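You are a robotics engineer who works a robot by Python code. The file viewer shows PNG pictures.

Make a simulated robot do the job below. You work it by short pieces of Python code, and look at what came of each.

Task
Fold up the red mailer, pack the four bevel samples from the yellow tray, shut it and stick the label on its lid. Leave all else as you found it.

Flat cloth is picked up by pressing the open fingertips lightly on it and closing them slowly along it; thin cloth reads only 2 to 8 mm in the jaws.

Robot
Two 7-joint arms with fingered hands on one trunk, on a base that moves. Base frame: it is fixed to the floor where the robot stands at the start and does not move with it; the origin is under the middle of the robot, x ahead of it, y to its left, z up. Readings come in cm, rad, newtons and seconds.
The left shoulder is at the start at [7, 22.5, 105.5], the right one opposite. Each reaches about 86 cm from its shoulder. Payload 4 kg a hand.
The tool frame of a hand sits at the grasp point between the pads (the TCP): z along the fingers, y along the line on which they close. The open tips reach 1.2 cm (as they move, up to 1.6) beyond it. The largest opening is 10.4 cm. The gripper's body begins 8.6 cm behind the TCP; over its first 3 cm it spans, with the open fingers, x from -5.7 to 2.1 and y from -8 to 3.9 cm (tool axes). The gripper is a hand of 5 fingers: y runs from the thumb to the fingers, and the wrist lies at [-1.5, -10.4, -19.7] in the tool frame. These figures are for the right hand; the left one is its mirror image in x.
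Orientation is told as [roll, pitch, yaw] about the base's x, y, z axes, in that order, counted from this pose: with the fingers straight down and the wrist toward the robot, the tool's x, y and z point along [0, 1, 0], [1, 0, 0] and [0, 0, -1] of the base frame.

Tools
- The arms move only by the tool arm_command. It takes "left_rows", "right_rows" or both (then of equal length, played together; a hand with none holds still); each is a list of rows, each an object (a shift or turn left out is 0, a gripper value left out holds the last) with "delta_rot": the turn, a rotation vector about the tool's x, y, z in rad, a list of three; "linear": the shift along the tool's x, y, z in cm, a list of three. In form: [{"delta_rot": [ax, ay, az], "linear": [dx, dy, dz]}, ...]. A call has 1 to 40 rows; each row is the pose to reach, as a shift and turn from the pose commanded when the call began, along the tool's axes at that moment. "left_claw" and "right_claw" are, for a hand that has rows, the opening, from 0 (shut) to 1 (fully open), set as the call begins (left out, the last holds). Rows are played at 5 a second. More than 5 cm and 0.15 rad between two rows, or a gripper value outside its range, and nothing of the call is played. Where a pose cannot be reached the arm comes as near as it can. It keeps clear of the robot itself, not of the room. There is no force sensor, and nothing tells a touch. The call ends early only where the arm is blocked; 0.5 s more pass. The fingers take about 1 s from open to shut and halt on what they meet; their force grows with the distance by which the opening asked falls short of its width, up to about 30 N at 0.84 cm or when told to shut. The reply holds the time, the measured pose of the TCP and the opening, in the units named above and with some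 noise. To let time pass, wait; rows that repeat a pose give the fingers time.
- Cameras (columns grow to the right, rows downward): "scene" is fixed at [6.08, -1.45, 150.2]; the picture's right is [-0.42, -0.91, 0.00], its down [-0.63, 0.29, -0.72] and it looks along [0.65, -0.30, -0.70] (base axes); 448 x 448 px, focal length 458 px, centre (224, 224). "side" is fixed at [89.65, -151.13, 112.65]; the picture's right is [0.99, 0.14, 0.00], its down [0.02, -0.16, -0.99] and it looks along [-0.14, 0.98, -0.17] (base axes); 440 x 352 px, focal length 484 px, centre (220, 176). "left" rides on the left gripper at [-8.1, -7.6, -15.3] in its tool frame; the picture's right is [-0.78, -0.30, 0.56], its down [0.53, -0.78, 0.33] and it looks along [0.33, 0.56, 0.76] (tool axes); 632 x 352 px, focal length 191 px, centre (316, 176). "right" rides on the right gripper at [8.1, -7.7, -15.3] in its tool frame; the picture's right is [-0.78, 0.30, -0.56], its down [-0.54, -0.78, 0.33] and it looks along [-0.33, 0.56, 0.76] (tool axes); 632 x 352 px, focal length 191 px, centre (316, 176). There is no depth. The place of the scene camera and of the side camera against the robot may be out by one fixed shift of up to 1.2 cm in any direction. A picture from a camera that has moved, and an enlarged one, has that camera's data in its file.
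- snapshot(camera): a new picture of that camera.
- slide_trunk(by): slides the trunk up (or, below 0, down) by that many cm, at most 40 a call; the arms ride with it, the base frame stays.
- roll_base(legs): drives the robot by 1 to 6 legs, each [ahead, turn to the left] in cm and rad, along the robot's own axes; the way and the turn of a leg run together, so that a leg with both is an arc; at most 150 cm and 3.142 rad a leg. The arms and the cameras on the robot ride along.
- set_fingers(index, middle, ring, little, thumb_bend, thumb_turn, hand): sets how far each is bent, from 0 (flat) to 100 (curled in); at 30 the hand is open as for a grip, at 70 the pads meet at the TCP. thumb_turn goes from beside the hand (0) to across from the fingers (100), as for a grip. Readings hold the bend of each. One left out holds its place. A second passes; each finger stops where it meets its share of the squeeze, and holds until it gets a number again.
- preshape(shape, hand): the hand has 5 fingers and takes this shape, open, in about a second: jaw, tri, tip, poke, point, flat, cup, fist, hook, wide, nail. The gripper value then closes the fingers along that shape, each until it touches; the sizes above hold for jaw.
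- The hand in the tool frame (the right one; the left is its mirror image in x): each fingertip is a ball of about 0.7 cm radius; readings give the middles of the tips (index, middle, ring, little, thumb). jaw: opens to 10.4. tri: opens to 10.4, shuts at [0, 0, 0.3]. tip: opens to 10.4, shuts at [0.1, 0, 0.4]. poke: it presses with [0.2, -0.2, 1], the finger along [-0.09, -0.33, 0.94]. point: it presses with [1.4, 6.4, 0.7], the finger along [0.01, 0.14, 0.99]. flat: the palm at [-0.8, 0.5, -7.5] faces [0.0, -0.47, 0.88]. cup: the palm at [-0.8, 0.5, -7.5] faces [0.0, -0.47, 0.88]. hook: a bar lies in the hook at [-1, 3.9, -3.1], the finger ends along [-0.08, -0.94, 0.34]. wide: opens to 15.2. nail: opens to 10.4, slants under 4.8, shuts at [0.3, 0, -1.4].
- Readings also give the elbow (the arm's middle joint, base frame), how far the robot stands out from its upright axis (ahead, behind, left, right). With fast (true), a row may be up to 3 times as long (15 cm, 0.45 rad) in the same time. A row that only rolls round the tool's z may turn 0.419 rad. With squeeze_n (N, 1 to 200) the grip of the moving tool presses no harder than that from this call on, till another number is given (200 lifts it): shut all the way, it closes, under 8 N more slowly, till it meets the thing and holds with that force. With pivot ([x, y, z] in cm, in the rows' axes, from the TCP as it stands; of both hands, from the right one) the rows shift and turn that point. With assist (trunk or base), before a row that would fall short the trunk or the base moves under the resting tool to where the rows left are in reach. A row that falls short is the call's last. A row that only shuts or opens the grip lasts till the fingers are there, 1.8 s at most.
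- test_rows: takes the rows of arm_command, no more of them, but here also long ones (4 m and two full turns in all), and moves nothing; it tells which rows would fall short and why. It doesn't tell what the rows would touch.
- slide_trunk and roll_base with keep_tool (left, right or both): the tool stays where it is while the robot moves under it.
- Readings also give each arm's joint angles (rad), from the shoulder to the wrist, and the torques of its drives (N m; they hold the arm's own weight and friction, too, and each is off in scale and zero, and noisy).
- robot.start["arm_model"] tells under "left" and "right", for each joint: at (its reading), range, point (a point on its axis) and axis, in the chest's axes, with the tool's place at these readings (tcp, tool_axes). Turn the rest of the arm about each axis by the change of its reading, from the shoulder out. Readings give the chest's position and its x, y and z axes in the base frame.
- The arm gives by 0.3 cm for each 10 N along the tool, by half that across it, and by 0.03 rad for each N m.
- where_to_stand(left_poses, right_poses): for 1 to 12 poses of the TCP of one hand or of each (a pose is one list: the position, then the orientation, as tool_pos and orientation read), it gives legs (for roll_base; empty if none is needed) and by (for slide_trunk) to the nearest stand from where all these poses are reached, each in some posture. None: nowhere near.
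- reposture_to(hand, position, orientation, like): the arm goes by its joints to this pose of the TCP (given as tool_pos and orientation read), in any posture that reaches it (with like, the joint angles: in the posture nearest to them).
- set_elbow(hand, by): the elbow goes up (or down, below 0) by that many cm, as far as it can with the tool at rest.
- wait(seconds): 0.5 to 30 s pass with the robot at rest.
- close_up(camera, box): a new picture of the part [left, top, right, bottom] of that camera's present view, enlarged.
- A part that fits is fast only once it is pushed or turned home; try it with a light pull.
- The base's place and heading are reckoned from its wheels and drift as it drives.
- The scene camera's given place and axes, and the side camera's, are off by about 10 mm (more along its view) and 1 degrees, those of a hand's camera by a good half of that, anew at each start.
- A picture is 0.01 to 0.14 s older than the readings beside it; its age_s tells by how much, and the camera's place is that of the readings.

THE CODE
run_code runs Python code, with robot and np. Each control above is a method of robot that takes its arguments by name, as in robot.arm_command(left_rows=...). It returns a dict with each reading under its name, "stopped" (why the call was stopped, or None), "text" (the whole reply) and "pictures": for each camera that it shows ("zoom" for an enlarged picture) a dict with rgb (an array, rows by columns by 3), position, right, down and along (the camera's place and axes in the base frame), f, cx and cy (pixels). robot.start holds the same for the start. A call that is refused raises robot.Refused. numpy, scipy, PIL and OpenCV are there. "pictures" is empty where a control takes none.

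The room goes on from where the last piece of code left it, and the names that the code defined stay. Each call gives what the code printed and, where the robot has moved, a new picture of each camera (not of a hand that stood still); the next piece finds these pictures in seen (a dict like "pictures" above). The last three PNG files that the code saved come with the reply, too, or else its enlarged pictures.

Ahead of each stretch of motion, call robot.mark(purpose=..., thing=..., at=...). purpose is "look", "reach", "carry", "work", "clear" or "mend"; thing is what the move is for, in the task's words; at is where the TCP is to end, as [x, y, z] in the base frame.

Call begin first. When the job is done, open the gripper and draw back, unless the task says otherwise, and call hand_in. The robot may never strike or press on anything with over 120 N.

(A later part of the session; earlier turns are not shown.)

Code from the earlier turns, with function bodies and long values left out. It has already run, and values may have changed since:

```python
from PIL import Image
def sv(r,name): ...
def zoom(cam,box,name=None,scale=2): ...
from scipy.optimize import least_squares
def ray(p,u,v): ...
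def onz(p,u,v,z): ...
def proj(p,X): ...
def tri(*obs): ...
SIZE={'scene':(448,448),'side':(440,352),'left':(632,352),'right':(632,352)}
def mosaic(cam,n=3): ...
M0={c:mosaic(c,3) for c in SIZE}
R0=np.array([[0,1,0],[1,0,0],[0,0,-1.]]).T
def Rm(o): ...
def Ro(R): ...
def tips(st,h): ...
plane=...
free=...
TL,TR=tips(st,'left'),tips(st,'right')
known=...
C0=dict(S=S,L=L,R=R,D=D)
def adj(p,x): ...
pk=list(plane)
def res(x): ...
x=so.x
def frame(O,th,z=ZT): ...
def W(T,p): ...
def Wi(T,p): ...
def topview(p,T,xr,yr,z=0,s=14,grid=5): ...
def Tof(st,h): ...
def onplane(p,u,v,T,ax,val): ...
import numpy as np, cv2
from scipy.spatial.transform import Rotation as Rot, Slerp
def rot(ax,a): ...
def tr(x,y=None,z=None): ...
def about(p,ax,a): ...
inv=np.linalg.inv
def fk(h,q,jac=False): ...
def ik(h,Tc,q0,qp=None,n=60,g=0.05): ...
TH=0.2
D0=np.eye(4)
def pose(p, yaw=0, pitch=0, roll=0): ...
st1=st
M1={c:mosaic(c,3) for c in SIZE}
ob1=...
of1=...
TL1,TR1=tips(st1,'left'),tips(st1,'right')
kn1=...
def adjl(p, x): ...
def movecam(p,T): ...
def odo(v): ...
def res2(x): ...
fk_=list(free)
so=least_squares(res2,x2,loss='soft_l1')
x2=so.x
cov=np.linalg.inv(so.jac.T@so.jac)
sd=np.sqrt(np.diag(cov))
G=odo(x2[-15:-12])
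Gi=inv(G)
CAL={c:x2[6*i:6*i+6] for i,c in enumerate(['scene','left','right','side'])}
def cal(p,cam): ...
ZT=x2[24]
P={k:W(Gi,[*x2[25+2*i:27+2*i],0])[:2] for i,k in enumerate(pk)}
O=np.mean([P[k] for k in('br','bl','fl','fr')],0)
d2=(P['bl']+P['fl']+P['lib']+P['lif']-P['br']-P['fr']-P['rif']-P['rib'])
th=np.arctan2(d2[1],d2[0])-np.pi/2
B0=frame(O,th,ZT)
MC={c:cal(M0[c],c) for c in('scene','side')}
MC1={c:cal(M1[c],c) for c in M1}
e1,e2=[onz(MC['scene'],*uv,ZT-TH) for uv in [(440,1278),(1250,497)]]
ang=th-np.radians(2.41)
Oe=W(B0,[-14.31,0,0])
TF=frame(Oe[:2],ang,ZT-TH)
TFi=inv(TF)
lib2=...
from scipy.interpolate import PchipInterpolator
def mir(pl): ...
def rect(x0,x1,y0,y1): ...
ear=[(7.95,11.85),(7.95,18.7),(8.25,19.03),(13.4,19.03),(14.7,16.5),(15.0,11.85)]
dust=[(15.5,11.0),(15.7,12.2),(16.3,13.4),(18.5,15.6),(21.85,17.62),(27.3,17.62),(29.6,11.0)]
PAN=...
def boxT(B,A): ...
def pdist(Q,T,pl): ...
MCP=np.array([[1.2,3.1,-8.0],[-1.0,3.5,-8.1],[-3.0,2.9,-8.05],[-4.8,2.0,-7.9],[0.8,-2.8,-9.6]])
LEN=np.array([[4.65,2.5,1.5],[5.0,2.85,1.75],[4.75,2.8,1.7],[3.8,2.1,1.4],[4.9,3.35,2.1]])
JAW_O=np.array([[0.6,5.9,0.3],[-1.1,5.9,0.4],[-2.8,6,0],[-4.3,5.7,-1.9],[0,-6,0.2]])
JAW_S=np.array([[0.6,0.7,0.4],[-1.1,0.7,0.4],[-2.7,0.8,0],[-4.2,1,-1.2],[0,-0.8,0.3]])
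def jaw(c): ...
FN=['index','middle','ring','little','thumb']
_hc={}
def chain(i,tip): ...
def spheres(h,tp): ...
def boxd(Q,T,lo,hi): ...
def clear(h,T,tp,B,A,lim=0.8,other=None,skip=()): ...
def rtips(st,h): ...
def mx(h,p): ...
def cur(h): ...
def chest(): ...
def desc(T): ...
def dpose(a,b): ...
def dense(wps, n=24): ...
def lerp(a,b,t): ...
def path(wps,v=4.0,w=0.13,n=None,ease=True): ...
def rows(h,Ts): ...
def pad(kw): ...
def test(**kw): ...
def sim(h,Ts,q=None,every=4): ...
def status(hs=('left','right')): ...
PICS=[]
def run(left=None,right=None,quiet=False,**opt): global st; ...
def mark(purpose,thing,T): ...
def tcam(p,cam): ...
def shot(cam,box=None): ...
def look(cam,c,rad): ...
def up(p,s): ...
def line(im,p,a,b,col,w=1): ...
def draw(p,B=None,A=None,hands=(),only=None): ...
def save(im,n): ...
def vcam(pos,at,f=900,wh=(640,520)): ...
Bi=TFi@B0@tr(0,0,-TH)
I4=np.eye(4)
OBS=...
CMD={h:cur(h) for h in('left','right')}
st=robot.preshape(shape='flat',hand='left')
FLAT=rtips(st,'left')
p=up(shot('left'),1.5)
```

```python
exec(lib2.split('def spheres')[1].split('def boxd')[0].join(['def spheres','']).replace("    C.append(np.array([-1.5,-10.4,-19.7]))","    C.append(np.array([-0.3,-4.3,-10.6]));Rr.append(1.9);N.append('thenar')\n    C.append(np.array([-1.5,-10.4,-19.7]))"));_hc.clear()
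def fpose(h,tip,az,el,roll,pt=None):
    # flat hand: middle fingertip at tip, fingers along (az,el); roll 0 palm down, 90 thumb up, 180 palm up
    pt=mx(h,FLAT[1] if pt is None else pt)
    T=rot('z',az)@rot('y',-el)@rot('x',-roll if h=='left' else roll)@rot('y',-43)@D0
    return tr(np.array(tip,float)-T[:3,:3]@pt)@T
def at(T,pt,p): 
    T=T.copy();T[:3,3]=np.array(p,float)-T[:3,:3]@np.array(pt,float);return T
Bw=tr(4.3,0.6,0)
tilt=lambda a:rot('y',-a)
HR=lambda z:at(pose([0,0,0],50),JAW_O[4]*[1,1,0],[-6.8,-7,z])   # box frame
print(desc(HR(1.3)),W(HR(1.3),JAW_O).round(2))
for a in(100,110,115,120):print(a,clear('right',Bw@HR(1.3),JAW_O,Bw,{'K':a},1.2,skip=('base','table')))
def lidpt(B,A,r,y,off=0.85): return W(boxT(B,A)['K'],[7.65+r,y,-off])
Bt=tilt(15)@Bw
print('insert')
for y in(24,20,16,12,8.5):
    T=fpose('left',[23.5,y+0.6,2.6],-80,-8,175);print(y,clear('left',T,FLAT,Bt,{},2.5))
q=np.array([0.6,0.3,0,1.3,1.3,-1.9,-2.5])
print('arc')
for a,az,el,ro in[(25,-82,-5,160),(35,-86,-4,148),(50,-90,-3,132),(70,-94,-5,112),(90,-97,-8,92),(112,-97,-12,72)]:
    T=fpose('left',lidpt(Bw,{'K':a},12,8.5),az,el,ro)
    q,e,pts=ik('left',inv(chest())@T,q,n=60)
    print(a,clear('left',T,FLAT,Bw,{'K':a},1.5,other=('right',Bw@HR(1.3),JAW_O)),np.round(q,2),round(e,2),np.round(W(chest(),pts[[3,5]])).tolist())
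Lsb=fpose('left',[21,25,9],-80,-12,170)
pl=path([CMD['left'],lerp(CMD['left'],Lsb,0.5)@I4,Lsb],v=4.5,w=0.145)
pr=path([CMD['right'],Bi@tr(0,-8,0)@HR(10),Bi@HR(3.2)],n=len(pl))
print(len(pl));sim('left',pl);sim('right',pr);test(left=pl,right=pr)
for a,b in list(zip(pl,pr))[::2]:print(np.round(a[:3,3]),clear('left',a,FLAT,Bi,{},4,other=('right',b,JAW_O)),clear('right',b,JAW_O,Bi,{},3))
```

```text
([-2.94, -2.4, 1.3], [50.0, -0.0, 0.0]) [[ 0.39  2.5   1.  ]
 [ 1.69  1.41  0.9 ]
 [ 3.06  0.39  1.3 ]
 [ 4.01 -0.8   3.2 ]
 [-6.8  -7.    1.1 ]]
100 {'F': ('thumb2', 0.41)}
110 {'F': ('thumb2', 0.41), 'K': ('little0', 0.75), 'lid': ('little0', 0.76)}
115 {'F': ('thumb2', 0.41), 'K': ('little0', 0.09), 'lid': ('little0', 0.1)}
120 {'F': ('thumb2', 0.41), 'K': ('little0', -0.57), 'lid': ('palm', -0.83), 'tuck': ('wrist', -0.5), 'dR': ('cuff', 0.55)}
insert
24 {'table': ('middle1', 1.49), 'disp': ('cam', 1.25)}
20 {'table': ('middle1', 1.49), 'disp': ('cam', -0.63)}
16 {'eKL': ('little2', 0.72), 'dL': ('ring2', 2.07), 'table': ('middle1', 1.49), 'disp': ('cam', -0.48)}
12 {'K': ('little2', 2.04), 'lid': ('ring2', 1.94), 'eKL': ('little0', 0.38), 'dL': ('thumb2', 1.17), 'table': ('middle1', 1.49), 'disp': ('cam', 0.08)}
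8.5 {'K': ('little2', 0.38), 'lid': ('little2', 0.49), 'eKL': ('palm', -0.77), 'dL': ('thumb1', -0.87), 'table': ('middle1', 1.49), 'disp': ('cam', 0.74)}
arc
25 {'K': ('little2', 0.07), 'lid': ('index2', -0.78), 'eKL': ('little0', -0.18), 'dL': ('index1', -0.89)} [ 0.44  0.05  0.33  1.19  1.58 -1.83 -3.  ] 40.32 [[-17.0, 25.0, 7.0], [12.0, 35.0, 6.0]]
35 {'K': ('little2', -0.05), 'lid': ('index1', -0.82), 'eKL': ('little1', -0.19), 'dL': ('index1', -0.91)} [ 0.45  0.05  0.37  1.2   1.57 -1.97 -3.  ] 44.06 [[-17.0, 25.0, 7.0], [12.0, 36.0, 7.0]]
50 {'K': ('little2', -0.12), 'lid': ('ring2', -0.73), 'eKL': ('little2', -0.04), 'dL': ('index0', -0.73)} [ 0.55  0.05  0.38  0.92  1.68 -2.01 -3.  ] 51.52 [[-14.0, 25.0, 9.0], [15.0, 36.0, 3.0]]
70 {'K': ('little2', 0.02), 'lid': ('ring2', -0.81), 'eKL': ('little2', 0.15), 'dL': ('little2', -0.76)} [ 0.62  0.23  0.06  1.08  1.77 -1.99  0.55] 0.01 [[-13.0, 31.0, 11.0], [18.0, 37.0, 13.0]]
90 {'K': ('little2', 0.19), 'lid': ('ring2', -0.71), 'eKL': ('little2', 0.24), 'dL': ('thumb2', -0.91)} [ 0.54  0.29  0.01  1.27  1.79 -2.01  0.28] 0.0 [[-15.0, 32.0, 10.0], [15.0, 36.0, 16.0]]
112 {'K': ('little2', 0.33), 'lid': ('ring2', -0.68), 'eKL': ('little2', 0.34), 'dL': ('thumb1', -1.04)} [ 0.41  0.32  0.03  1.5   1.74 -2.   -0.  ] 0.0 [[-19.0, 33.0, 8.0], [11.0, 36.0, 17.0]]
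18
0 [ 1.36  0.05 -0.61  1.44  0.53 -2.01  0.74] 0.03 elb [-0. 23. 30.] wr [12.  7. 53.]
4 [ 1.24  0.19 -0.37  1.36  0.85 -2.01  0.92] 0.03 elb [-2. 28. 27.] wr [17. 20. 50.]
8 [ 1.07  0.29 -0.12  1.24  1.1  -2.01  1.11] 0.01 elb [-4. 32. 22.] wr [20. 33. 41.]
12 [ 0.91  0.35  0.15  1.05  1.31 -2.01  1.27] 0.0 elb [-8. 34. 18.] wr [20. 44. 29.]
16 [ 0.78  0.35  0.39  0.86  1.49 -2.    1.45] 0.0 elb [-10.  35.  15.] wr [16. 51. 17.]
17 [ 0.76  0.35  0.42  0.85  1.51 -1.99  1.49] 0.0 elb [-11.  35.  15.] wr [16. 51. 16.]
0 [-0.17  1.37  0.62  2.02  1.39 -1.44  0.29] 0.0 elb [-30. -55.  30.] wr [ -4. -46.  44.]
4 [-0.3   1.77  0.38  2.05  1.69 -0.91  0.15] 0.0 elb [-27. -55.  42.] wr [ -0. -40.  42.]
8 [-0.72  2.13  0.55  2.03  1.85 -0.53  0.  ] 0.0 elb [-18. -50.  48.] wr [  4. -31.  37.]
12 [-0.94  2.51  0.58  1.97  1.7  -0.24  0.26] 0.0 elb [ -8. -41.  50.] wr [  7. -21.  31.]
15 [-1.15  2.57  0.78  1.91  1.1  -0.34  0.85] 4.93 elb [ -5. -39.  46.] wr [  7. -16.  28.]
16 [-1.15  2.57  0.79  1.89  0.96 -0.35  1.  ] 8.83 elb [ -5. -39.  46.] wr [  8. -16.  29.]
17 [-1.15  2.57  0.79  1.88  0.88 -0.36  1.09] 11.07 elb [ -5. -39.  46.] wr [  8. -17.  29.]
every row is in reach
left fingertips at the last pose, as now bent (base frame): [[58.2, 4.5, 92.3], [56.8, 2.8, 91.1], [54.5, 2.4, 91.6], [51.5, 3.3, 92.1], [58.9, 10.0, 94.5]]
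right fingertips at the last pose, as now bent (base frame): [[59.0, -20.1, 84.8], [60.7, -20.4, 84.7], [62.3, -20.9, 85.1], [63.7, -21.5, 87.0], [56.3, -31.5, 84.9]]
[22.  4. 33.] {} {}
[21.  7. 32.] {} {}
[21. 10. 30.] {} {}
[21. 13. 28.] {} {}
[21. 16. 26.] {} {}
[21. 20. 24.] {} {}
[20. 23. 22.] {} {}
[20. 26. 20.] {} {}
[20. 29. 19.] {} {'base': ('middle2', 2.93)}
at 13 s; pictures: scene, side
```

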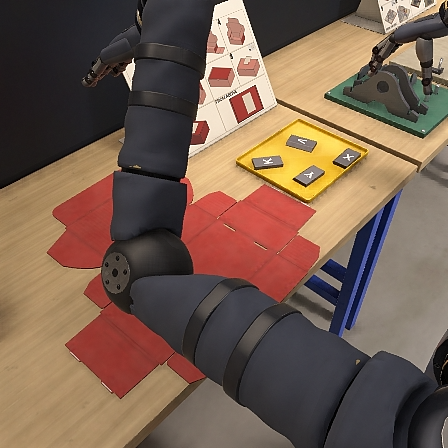

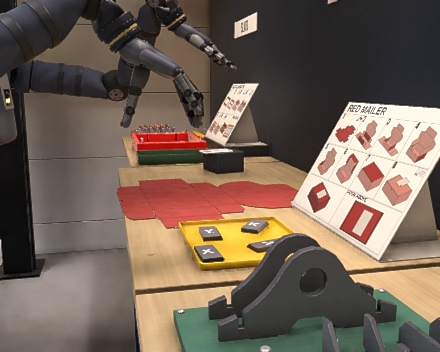

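```python
for y in(24,20,16,12,8.5):
    T=fpose('left',[23.5-(y-8.5)*0.325,y+0.6,2.4],-72,-8,178);print(y,clear('left',T,FLAT,Bt,{},2.5))
Lsb=fpose('left',[18.5,24.5,7],-72,-10,178)
pl=path([CMD['left'],tr(-2,0,3)@lerp(CMD['left'],Lsb,0.5),Lsb],v=4.5,w=0.145)
pr=path([CMD['right'],Bi@tr(0,-9,0)@HR(11),Bi@HR(3.0)],n=len(pl))
for a,b in list(zip(pl,pr))[::3]+[(pl[-1],pr[-1])]:print(np.round(a[:3,3]),clear('left',a,FLAT,Bi,{},5,other=('right',b,JAW_O)),clear('right',b,JAW_O,Bi,{},3))
test(left=pl,right=pr)
mark('reach','red mailer',pr[-1])
run(left=pl,right=pr)
print(st['trunk travel left (down, up)'],st['chest position'])
```

```text
24 {'iL': ('little1', 1.1), 'table': ('middle1', 1.29)}
20 {'eKL': ('ring2', 1.0), 'iL': ('little0', 1.73), 'table': ('middle1', 1.29)}
16 {'eKL': ('little2', -0.33), 'dL': ('index2', 2.37), 'iL': ('palm', 2.34), 'table': ('middle1', 1.29)}
12 {'K': ('little2', 1.24), 'lid': ('ring2', 1.58), 'eKL': ('little0', -0.84), 'dL': ('ring2', 1.27), 'table': ('middle1', 1.29)}
8.5 {'K': ('little2', 0.3), 'lid': ('little2', 0.52), 'eKL': ('little0', -0.98), 'dL': ('thumb1', -0.5), 'table': ('middle1', 1.29)}
[21.  4. 34.] {} {}
[20.  8. 32.] {} {}
[18. 12. 31.] {} {}
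[18. 16. 28.] {} {}
[18. 21. 25.] {} {}
[18. 25. 21.] {} {}
[18. 29. 17.] {} {'base': ('middle2', 2.67), 'F': ('thumb2', 2.89), 'table': ('middle2', 2.87)}
[18. 29. 16.] {} {'base': ('middle2', 1.68), 'F': ('thumb2', 1.93), 'table': ('middle2', 1.88)}
every row is in reach
left fingertips at the last pose, as now bent (base frame): [[55.8, 3.5, 90.0], [54.7, 1.4, 89.1], [52.5, 0.8, 89.8], [49.4, 1.1, 90.6], [55.8, 9.2, 91.5]]
right fingertips at the last pose, as now bent (base frame): [[59.0, -20.1, 84.6], [60.7, -20.4, 84.5], [62.3, -20.9, 84.9], [63.7, -21.5, 86.8], [56.3, -31.5, 84.7]]
t 18.6
left ([17.58, 29.43, 16.55], [-69.8, -52.8, -176.8]) err [-0.13  0.    0.24] [-0.1 -0.  -0. ] open 9.61 [1.0, 0.0, 0.0, 3.0, 71.0, 0.0] 
   q [0.426, 0.576, 0.052, 1.171, 2.068, -1.539, 1.644] tau [12.1, 8.75, 3.1, 5.45, 1.0, 0.15, -0.06] elb [-20.  41.  11.] 
   tips [[20.22, 26.24, 7.48], [18.25, 24.59, 6.67], [16.07, 24.82, 7.17], [13.17, 26.19, 8.58], [21.53, 31.14, 9.33]]
right ([11.45, -2.03, 3.06], [52.4, -0.1, -0.1]) err [-0.   -0.11  0.06] [-0.1  0.   0. ] open 10.39 [30.0, 30.0, 30.0, 30.0, 30.0, 97.0] 
   q [0.682, 0.438, -0.841, 1.85, 0.789, -1.299, 0.068] tau [14.17, 1.8, 5.62, 5.79, 0.25, 0.85, -0.06] elb [-11. -35.  13.] 
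   tips [[14.58, 2.98, 2.76], [15.88, 1.91, 2.62], [17.25, 1.01, 3.08], [18.33, -0.17, 4.98], [7.82, -6.69, 2.86]]
[-67.0, 27.0] [10.26, -42.97, 117.34]
at 19 s; pictures: scene, right, left, side
```

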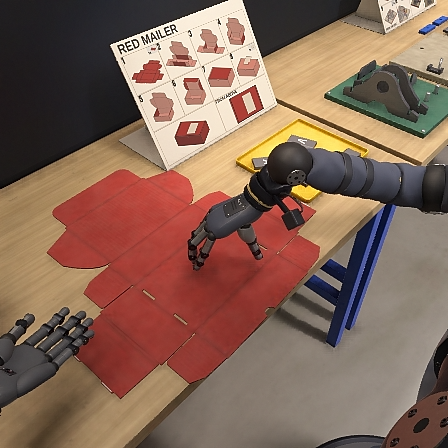

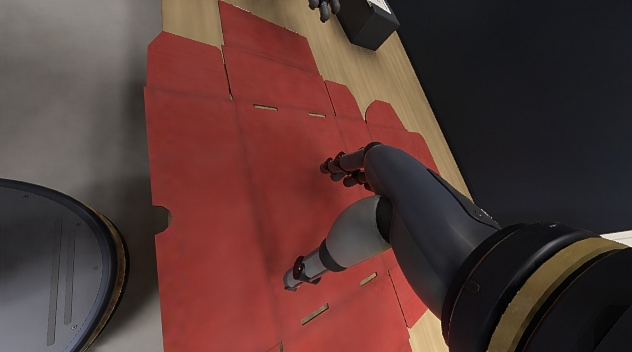

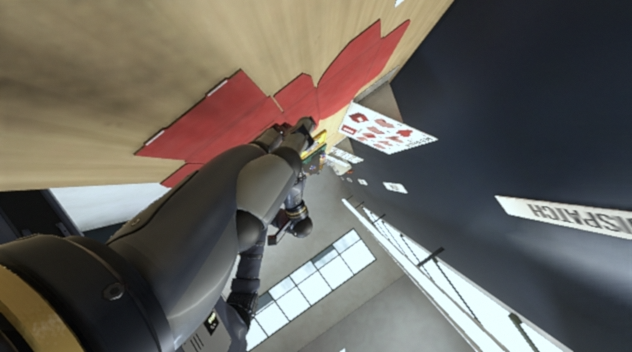

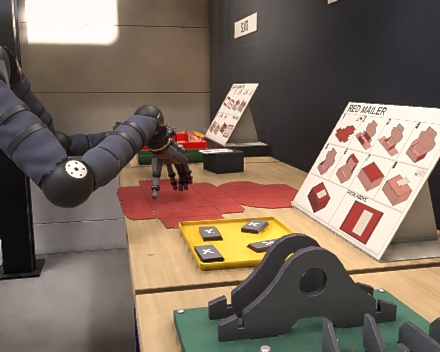

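```python
FLAT=rtips(st,'left');print(FLAT)
hs=[(h,cur(h),rtips(st,h)) for h in CMD]
p=tcam(mosaic('right',2),'right');save(draw(p,Bi,{}),'a.png')
p=up(look('scene',[12,12,3],28),2.2);save(draw(p,Bi,{},hs),'b.png')
p=up(look('side',[12,0,5],14),2.2);save(draw(p,Bi,{},hs[1:]),'c.png')
```

```text
[[ 1.23  9.58 -2.44]
 [-1.17 10.76 -2.1 ]
 [-3.16  9.77 -2.46]
 [-5.46  7.27 -3.3 ]
 [ 4.03  5.61 -4.78]]
at 19 s; pictures: a.png, b.png, c.png
```

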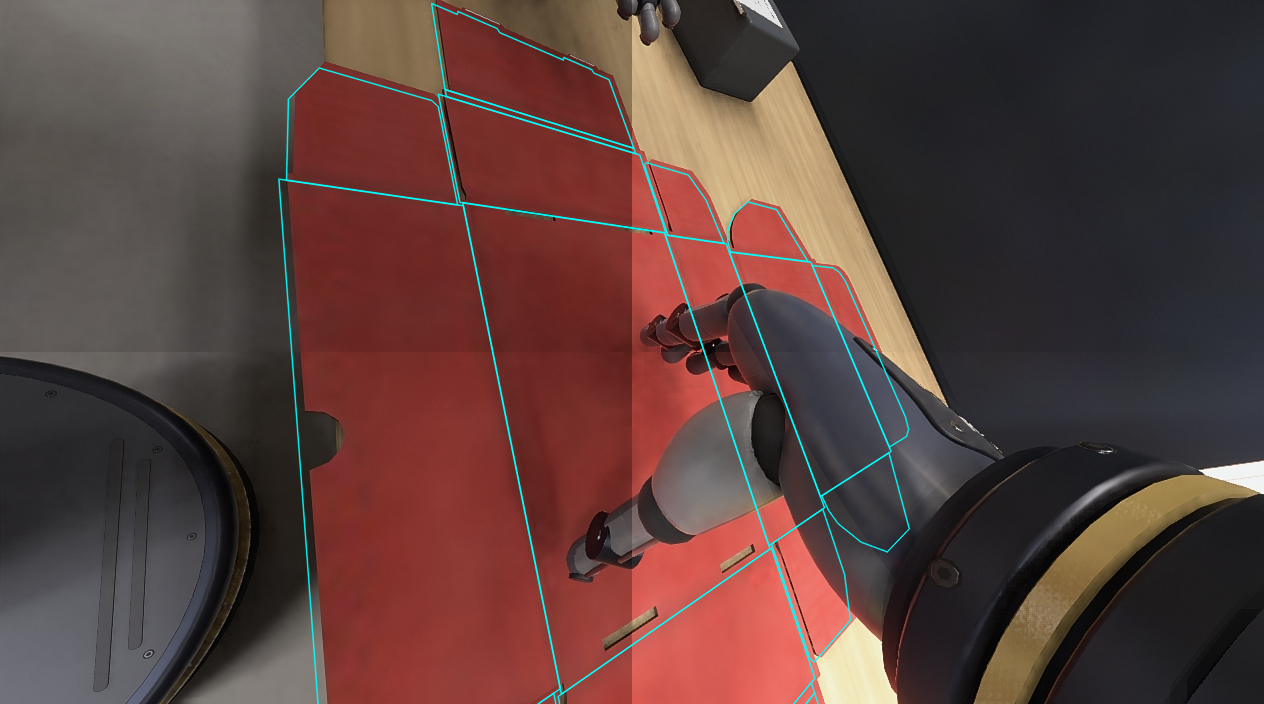

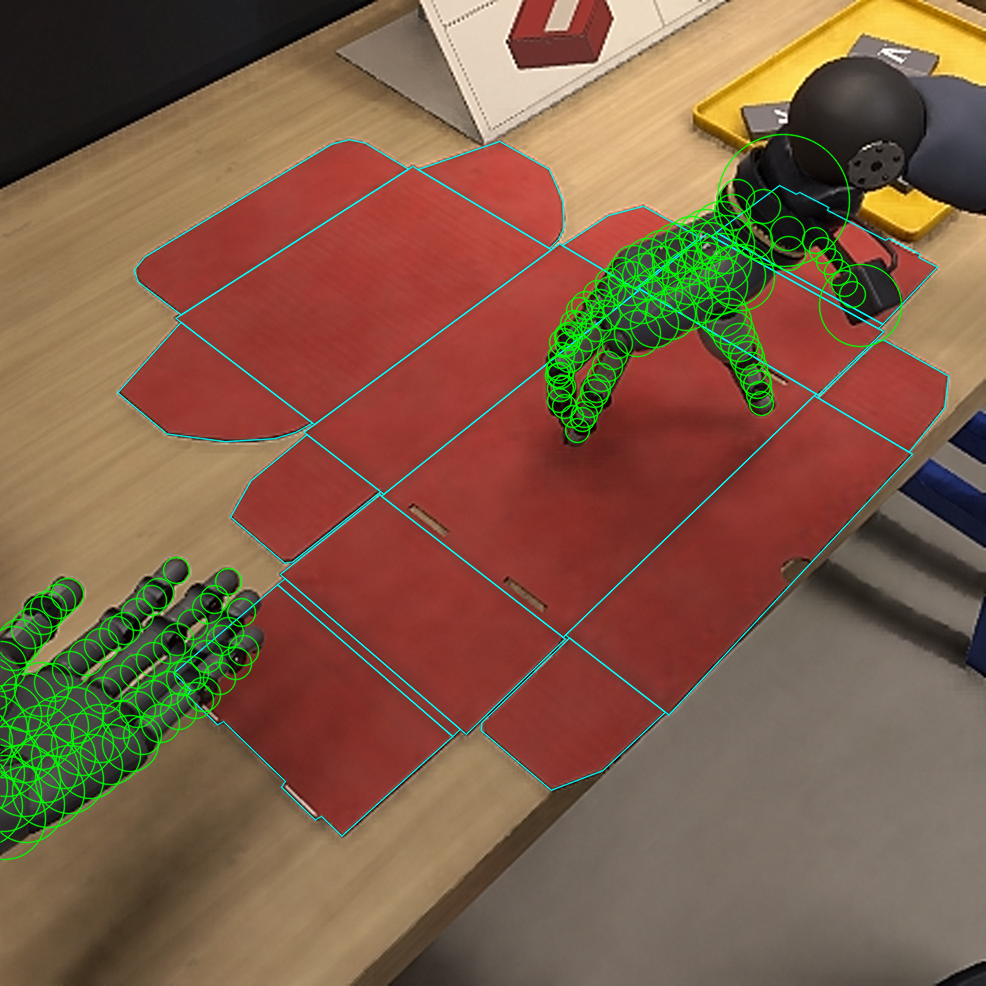

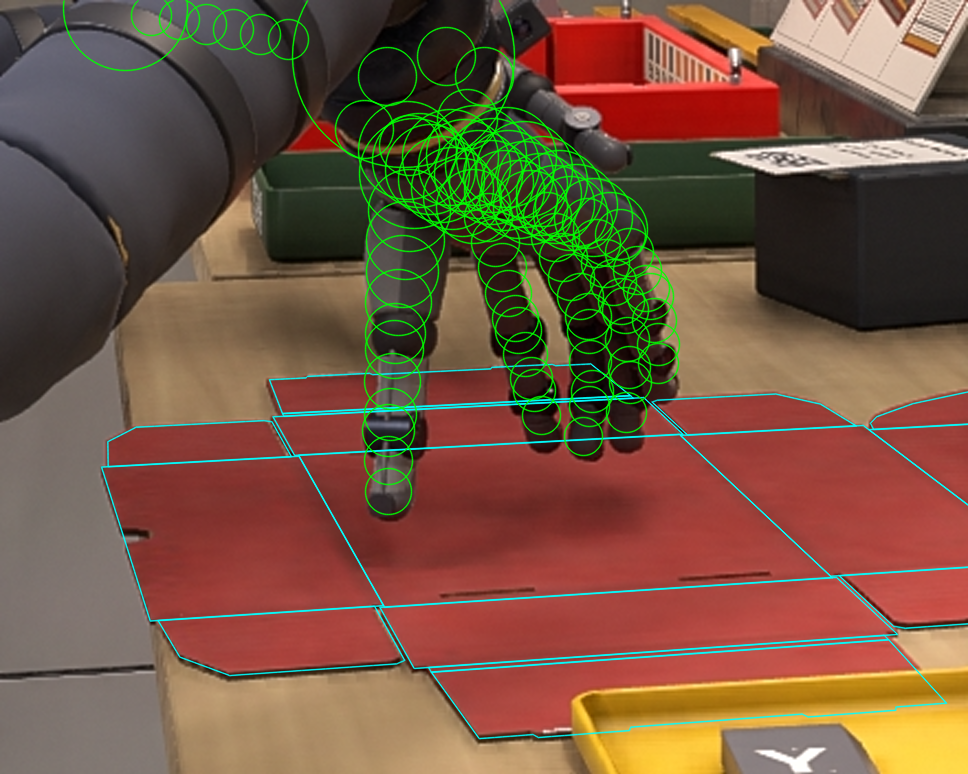

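```python
from scipy.ndimage import map_coordinates
def redness(im):
    f=im.astype(float)+4; return np.clip(((f[...,0]-1.0*f[...,1])/(f[...,0]+f[...,1])-0.2)/0.12,0,1)
OUT=[((-15.25,-11.5),(-15.25,-1.5)),((-15.25,1.5),(-15.25,11.5)),((37.15,-8.5),(37.15,8.5))]
for s in(1,-1):
    OUT+=[((-13.2,s*19.03),(-8.5,s*19.03)),((8.5,s*19.03),(13.2,s*19.03)),((-7.33,s*20.8),(-7.09,s*27.3)),((7.33,s*20.8),(7.09,s*27.3)),((-2.3,s*27.62),(2.3,s*27.62)),((22.2,s*17.62),(27,s*17.62)),((30.6,s*10.55),(35,s*10.55))]
def edgepts(p,segs,rng=12,step=0.7):
    rd=redness(p['rgb']);H,Wd=rd.shape;out=[]
    for a,b in segs:
        n=max(2,int(np.linalg.norm(b-a)/step))
        for t in np.linspace(0,1,n):
            X=a*(1-t)+b*t
            if (X-p['position'])@p['along']<3:continue
            u=proj(p,X);d=proj(p,X+(b-a)*1e-3)-u;d/=np.linalg.norm(d);nn=np.array([-d[1],d[0]])
            if not(rng<u[0]<Wd-rng and rng<u[1]<H-rng):continue
            ss=np.arange(-rng,rng+0.01,0.25);pr=map_coordinates(rd,[u[1]+ss*nn[1]-0.5,u[0]+ss*nn[0]-0.5],order=1)
            if abs(pr[:4].mean()-pr[-4:].mean())<0.8:continue
            cr=np.where(np.diff((pr>0.5).astype(int))!=0)[0]
            if len(cr)!=1:continue
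            out.append((X,u+ss[cr[0]]*nn+0.125*nn,nn))
    return out
M2={'right':mosaic('right',3),'left':mosaic('left',3)}
segs=[(W(B0,[*a,-0.04]),W(B0,[*b,-0.04])) for a,b in OUT]
views=[('right',M0['right'],Gi),('right',M1['right'],I4),('right',M2['right'],I4),('left',M0['left'],Gi),('left',M1['left'],I4),('left',M2['left'],I4)]
EP=[]
for cam,m,Gm in views:
    xx=CAL[cam].copy()
    for it,rng in enumerate((22,12,8)):
        ep=edgepts(movecam(adjl(m,xx),Gm),segs,rng)
        X=np.array([e[0] for e in ep]);U=np.array([e[1] for e in ep]);Nn=np.array([e[2] for e in ep])
        f=lambda v:np.concatenate([((proj(movecam(adjl(m,v),Gm),X)-U)*Nn).sum(1),(v-CAL[cam])/[1,1,1,.03,.03,.03]])
        s=least_squares(f,xx,loss='soft_l1');xx=s.x
    EP.append((X,U,Nn))
    print(cam,len(ep),np.round(xx,3),'rms',np.round(np.median(np.abs(s.fun)),2))
print(CAL)
```

```text
right 67 [ 0.174 -0.032  0.224  0.018 -0.004 -0.   ] rms 0.18
right 52 [ 0.193  0.057  0.351  0.017 -0.013  0.003] rms 0.16
right 86 [ 0.034  0.149 -0.151  0.014 -0.006 -0.001] rms 0.36
left 81 [-0.183 -0.026  0.935  0.017  0.004 -0.01 ] rms 0.14
left 88 [ 0.029 -0.224  0.637  0.014 -0.    -0.008] rms 0.19
left 81 [-0.565 -0.535  0.566  0.012  0.008 -0.009] rms 0.13
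{'scene': array([ 0.23907169,  0.60307367,  0.11188099, -0.00571612,  0.01049084,
        0.01428412]), 'left': array([-0.29886146, -0.30967065,  0.8840202 ,  0.0114783 ,  0.0055291 ,
       -0.0087484 ]), 'right': array([ 0.26733979, -0.20726765, -0.15692844,  0.01270078, -0.00333975,
       -0.00188968]), 'side': array([-0.34383359, -0.31759713,  0.71457698, -0.01981834, -0.00571012,
       -0.00436038])}
at 19 s; pictures: 143_zoom.png, 144_zoom.png, 145_zoom.png
```

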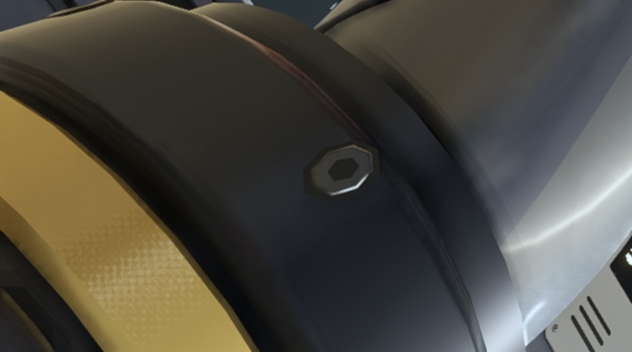

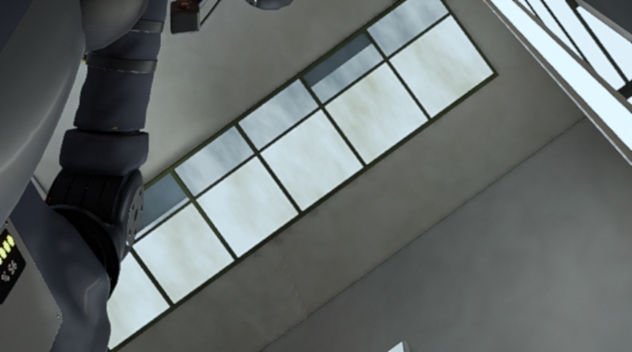

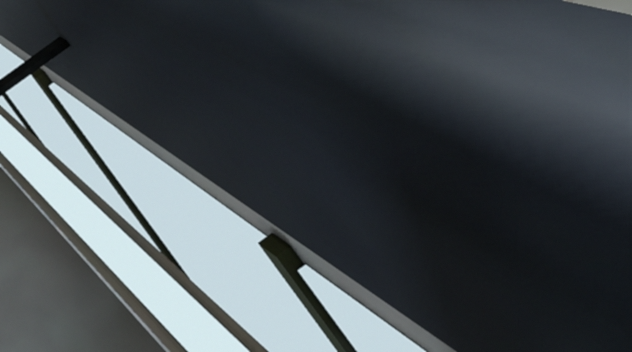

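```python
def shiftT(v): return tr(B0[:3,3]+v[:3])@rot('z',np.degrees(v[3]))@tr(-B0[:3,3])
tipobs=[('right',M0['right'],TR[4],(874,848)),('right',M0['right'],TR[0],(979,503)),('left',M0['left'],TL[4],(1036,872)),('left',M0['left'],TL[0],(926,505))]
def rj(v):
    r=[];c={'right':v[:6],'left':v[6:12]}
    for i,((cam,m,Gm),(X,U,Nn)) in enumerate(zip(views,EP)):
        Sx=shiftT(v[12:16]) if Gm is I4 else shiftT([v[16],v[17],v[14],v[18]])
        nz=v[19+6*i:25+6*i]
        r+=list(((proj(movecam(adjl(m,c[cam]+nz),Gm),W(Sx,X))-U)*Nn).sum(1)/1.2)+list(nz/([0.06]*3+[0.002]*3))
    for cam,m,X,uv in tipobs:r+=list((proj(adjl(m,c[cam]),X)-uv)/4)
    r+=list(v[:12]/([.5,.5,.5,.01,.01,.01]*2))+list(v[12:19]/[.4,.4,.3,.005,.3,.3,.004])
    return np.array(r)
v0=np.concatenate([CAL['right'],CAL['left'],np.zeros(7+36)]);s=least_squares(rj,v0,loss='soft_l1');v=s.x
sd=np.sqrt(np.diag(np.linalg.inv(s.jac.T@s.jac)))
print(np.round(v[:12].reshape(2,6),3),np.round(v[12:19],3),np.round(sd[12:19],3),'\n',np.round(v[19:].reshape(6,6),3),np.round(s.fun[-27:],1))
Image.fromarray(M2['left']['rgb'][::2,::2]).save('a.png')
```

```text
[[ 0.221 -0.163 -0.221  0.014 -0.005  0.   ]
 [-0.316 -0.333  0.55   0.014  0.004 -0.007]] [ 0.026  0.08   0.285 -0.002 -0.086 -0.005 -0.002] [0.107 0.067 0.07  0.001 0.103 0.101 0.002] 
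 [[ 0.034  0.011  0.012  0.     0.002 -0.   ]
 [-0.038 -0.05   0.016  0.001 -0.002  0.001]
 [-0.023  0.103 -0.092 -0.001 -0.001 -0.   ]
 [-0.012  0.031  0.029  0.    -0.     0.   ]
 [ 0.    -0.007 -0.02   0.001 -0.001  0.   ]
 [ 0.023 -0.014 -0.026 -0.002  0.003 -0.001]] [ 1.3 -2.6  0.   0.2 -1.  -1.7  0.6  1.2  0.4 -0.3 -0.4  1.4 -0.5  0.
 -0.6 -0.7  1.1  1.4  0.4 -0.7  0.1  0.2  1.  -0.3 -0.3 -0.  -0.4]
at 19 s; pictures: a.png
```

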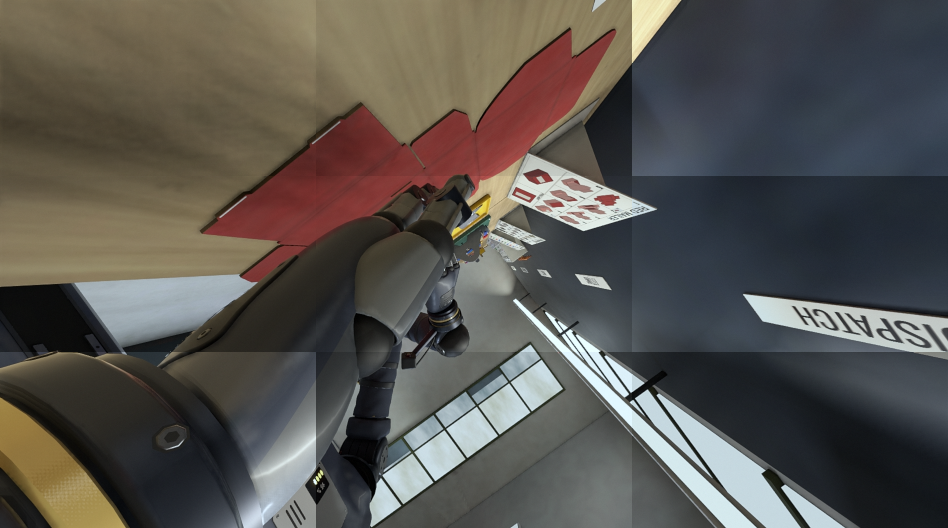

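```python
def shift_room(Sx):
    global TF,TFi,Gi,B0
    old=TF.copy();TF=Sx@TF;TFi=inv(TF);Gi=Sx@Gi;B0=Sx@B0
    for h in CMD:CMD[h]=TFi@old@CMD[h]
CAL['right']=v[:6].copy();CAL['left']=v[6:12].copy()
shift_room(shiftT([0.03,0.08,0.27,-0.0015]))
HR=lambda z:at(pose([0,0,0],50,0.8),JAW_O[4]*[1,1,0],[-6.75,-7,z-0.08])
tau0=np.array(st['right_joint torques'])
T=Bi@HR(0.95)
mark('reach','red mailer',T)
run(right=path([CMD['right'],T],v=0.8))
def wrench(h,tau0):
    q=st[h+'_joint angles'];E,pts,J=fk(h,q,True);J=J.copy();J[:3]/=100
    dt=np.array(st[h+'_joint torques'])-tau0
    F=np.linalg.lstsq(J[:3].T,-dt,rcond=None)[0];return np.round(chest()[:3,:3]@F,1)
print('force on hand',wrench('right',tau0),st['right_fingertips'])
p=up(look('side',[12,0,3],9),2.2);save(p['rgb'],'c.png')
```

```text
t 19.7
right ([11.39, -1.97, 1.25], [52.5, 1.2, -0.2]) err [-0.12 -0.04  0.29] [ 0.2 -0.4  0.1] open 10.37 [30.0, 30.0, 30.0, 30.0, 30.0, 97.0] 
   q [0.649, 0.44, -0.846, 1.831, 0.766, -1.237, 0.047] tau [12.16, 2.12, 4.24, 5.05, 0.15, 0.5, -0.05] elb [-12. -35.  12.] 
   tips [[14.51, 3.06, 1.09], [15.82, 1.98, 0.94], [17.18, 1.08, 1.41], [18.23, -0.13, 3.31], [7.77, -6.63, 0.91]]
force on hand [ 0.7 -0.4  3.8] [[0.58, 5.88, 0.28], [-1.11, 5.82, 0.43], [-2.74, 5.94, -0.03], [-4.32, 5.66, -1.93], [0.04, -5.91, 0.21]]
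at 20 s; pictures: scene, right, side, c.png
```

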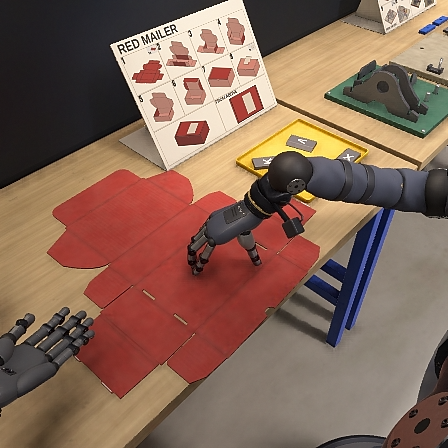

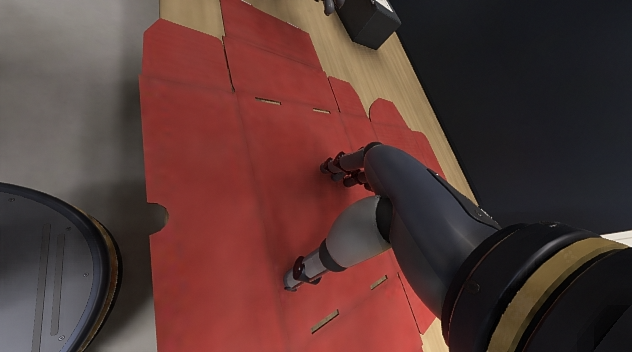

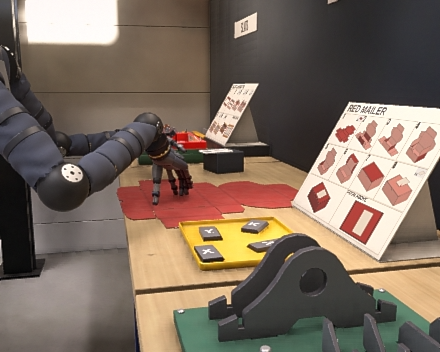

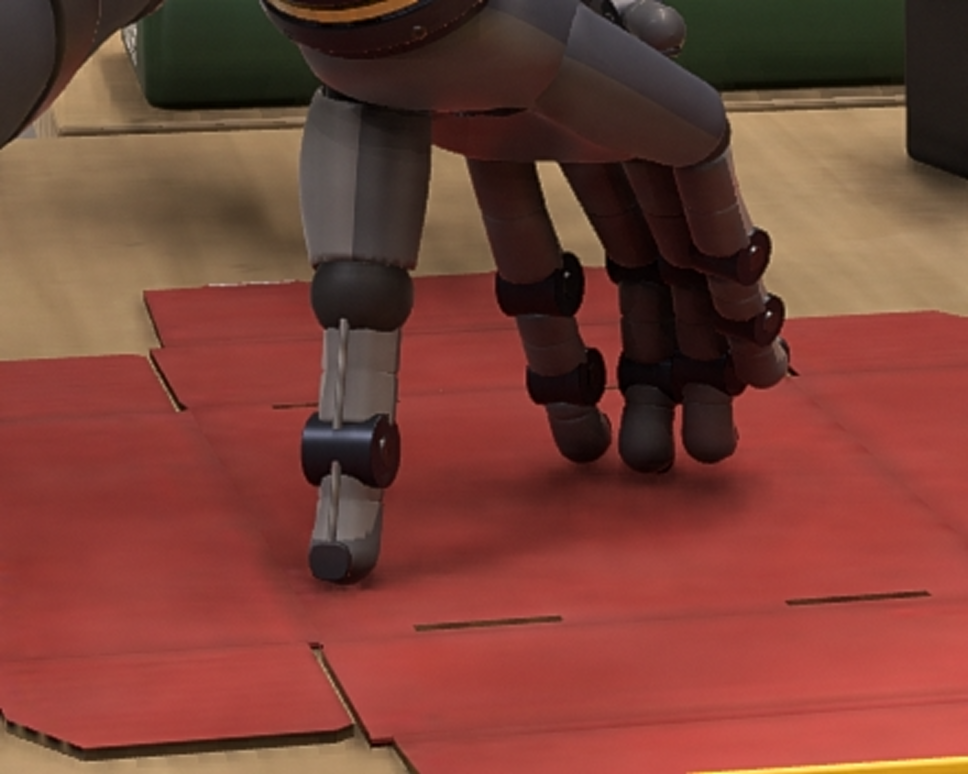

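```python
Bw=tr(4.3,1.6,0)
T=Bw@HR(0.93)
mark('work','red mailer',T)
run(right=path([CMD['right'],tr(0,0.4,0)@lerp(CMD['right'],T,0.4),T],v=1.8))
print('force on hand',wrench('right',tau0))
p=up(look('scene',[10,3,0],33),2.4);save(draw(p,Bw,{}),'a.png')
p=up(look('side',[12,0,3],24),2.4);save(draw(p,Bw,{}),'b.png')
```

```text
t 21.7
right ([1.41, -0.8, 1.23], [49.7, 1.6, -0.4]) err [-0.    0.01  0.29] [ 0.4 -0.8 -0.3] open 9.83 [30.0, 30.0, 30.0, 30.0, 34.0, 97.0] 
   q [0.478, 0.482, -0.909, 2.168, 0.532, -1.349, 0.295] tau [9.15, 2.25, 3.17, 5.38, 0.33, 0.1, -0.02] elb [-17. -37.  10.] 
   tips [[4.77, 4.07, 1.11], [6.02, 2.93, 0.97], [7.33, 1.96, 1.44], [8.31, 0.69, 3.34], [-2.51, -5.25, 0.82]]
force on hand [5.5 0.3 5.8]
at 22 s; pictures: scene, right, side, a.png, b.png
```

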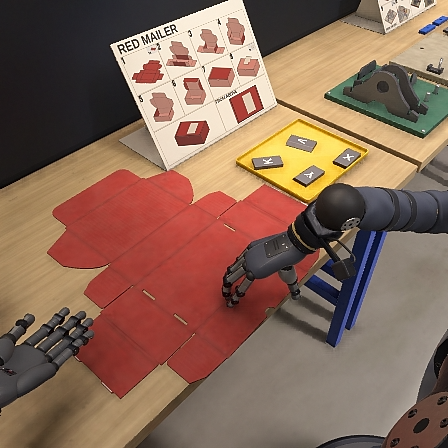

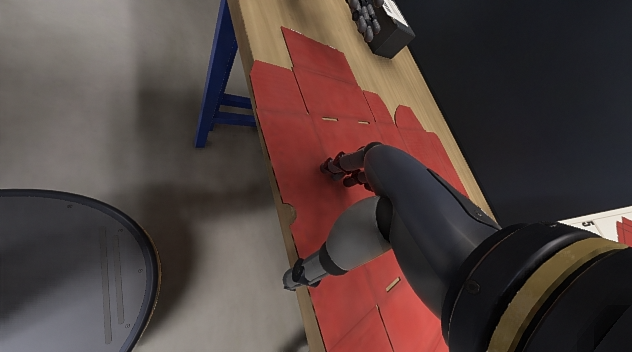

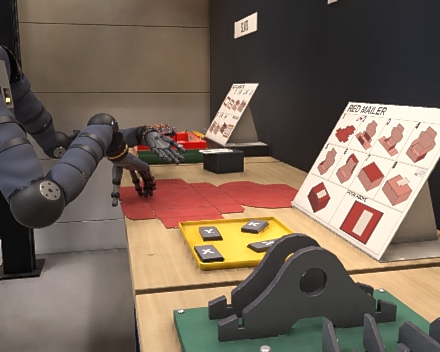

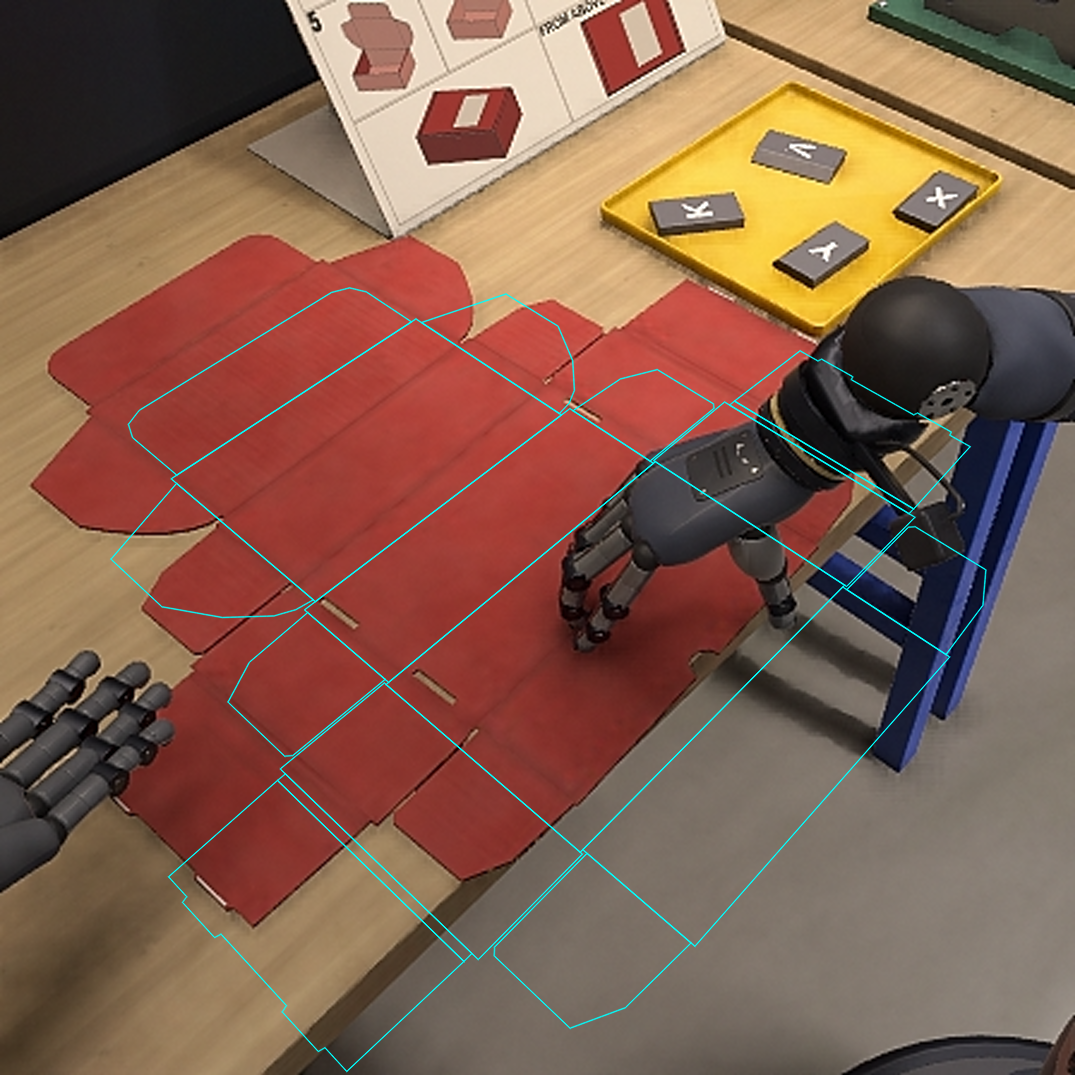

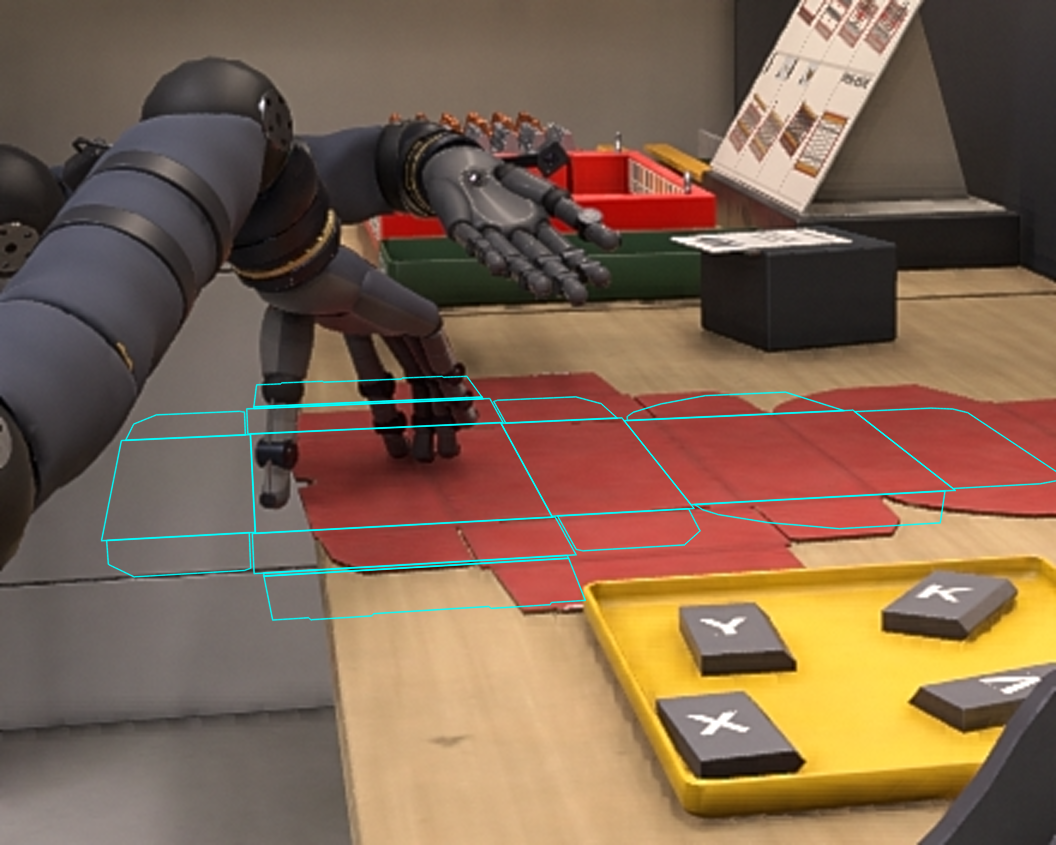

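```python
p=tcam(mosaic('right',3),'right')
im=topview(p,I4,(-6,10),(-14,30),z=0.0,s=32,grid=2);save(im,'a.png')
p2=shot('right',[200,20,320,230]);q=up(p2,2);im=draw(q,Bi,{})
for z,c in((0,(255,0,255)),(-3.2,(0,0,255))):line(im,q,np.array([0,-10,z]),np.array([0,50,z]),c)
save(im,'b.png')
p3=up(look('side',[0,-45,-1],9),2);im=p3['rgb'].copy()
for z,c in((0,(255,0,255)),(-3.2,(0,0,255))):line(im,p3,np.array([0,-58,z]),np.array([0,50,z]),c)
save(im,'c.png')
```

```text
at 22 s; pictures: a.png, b.png, c.png
```

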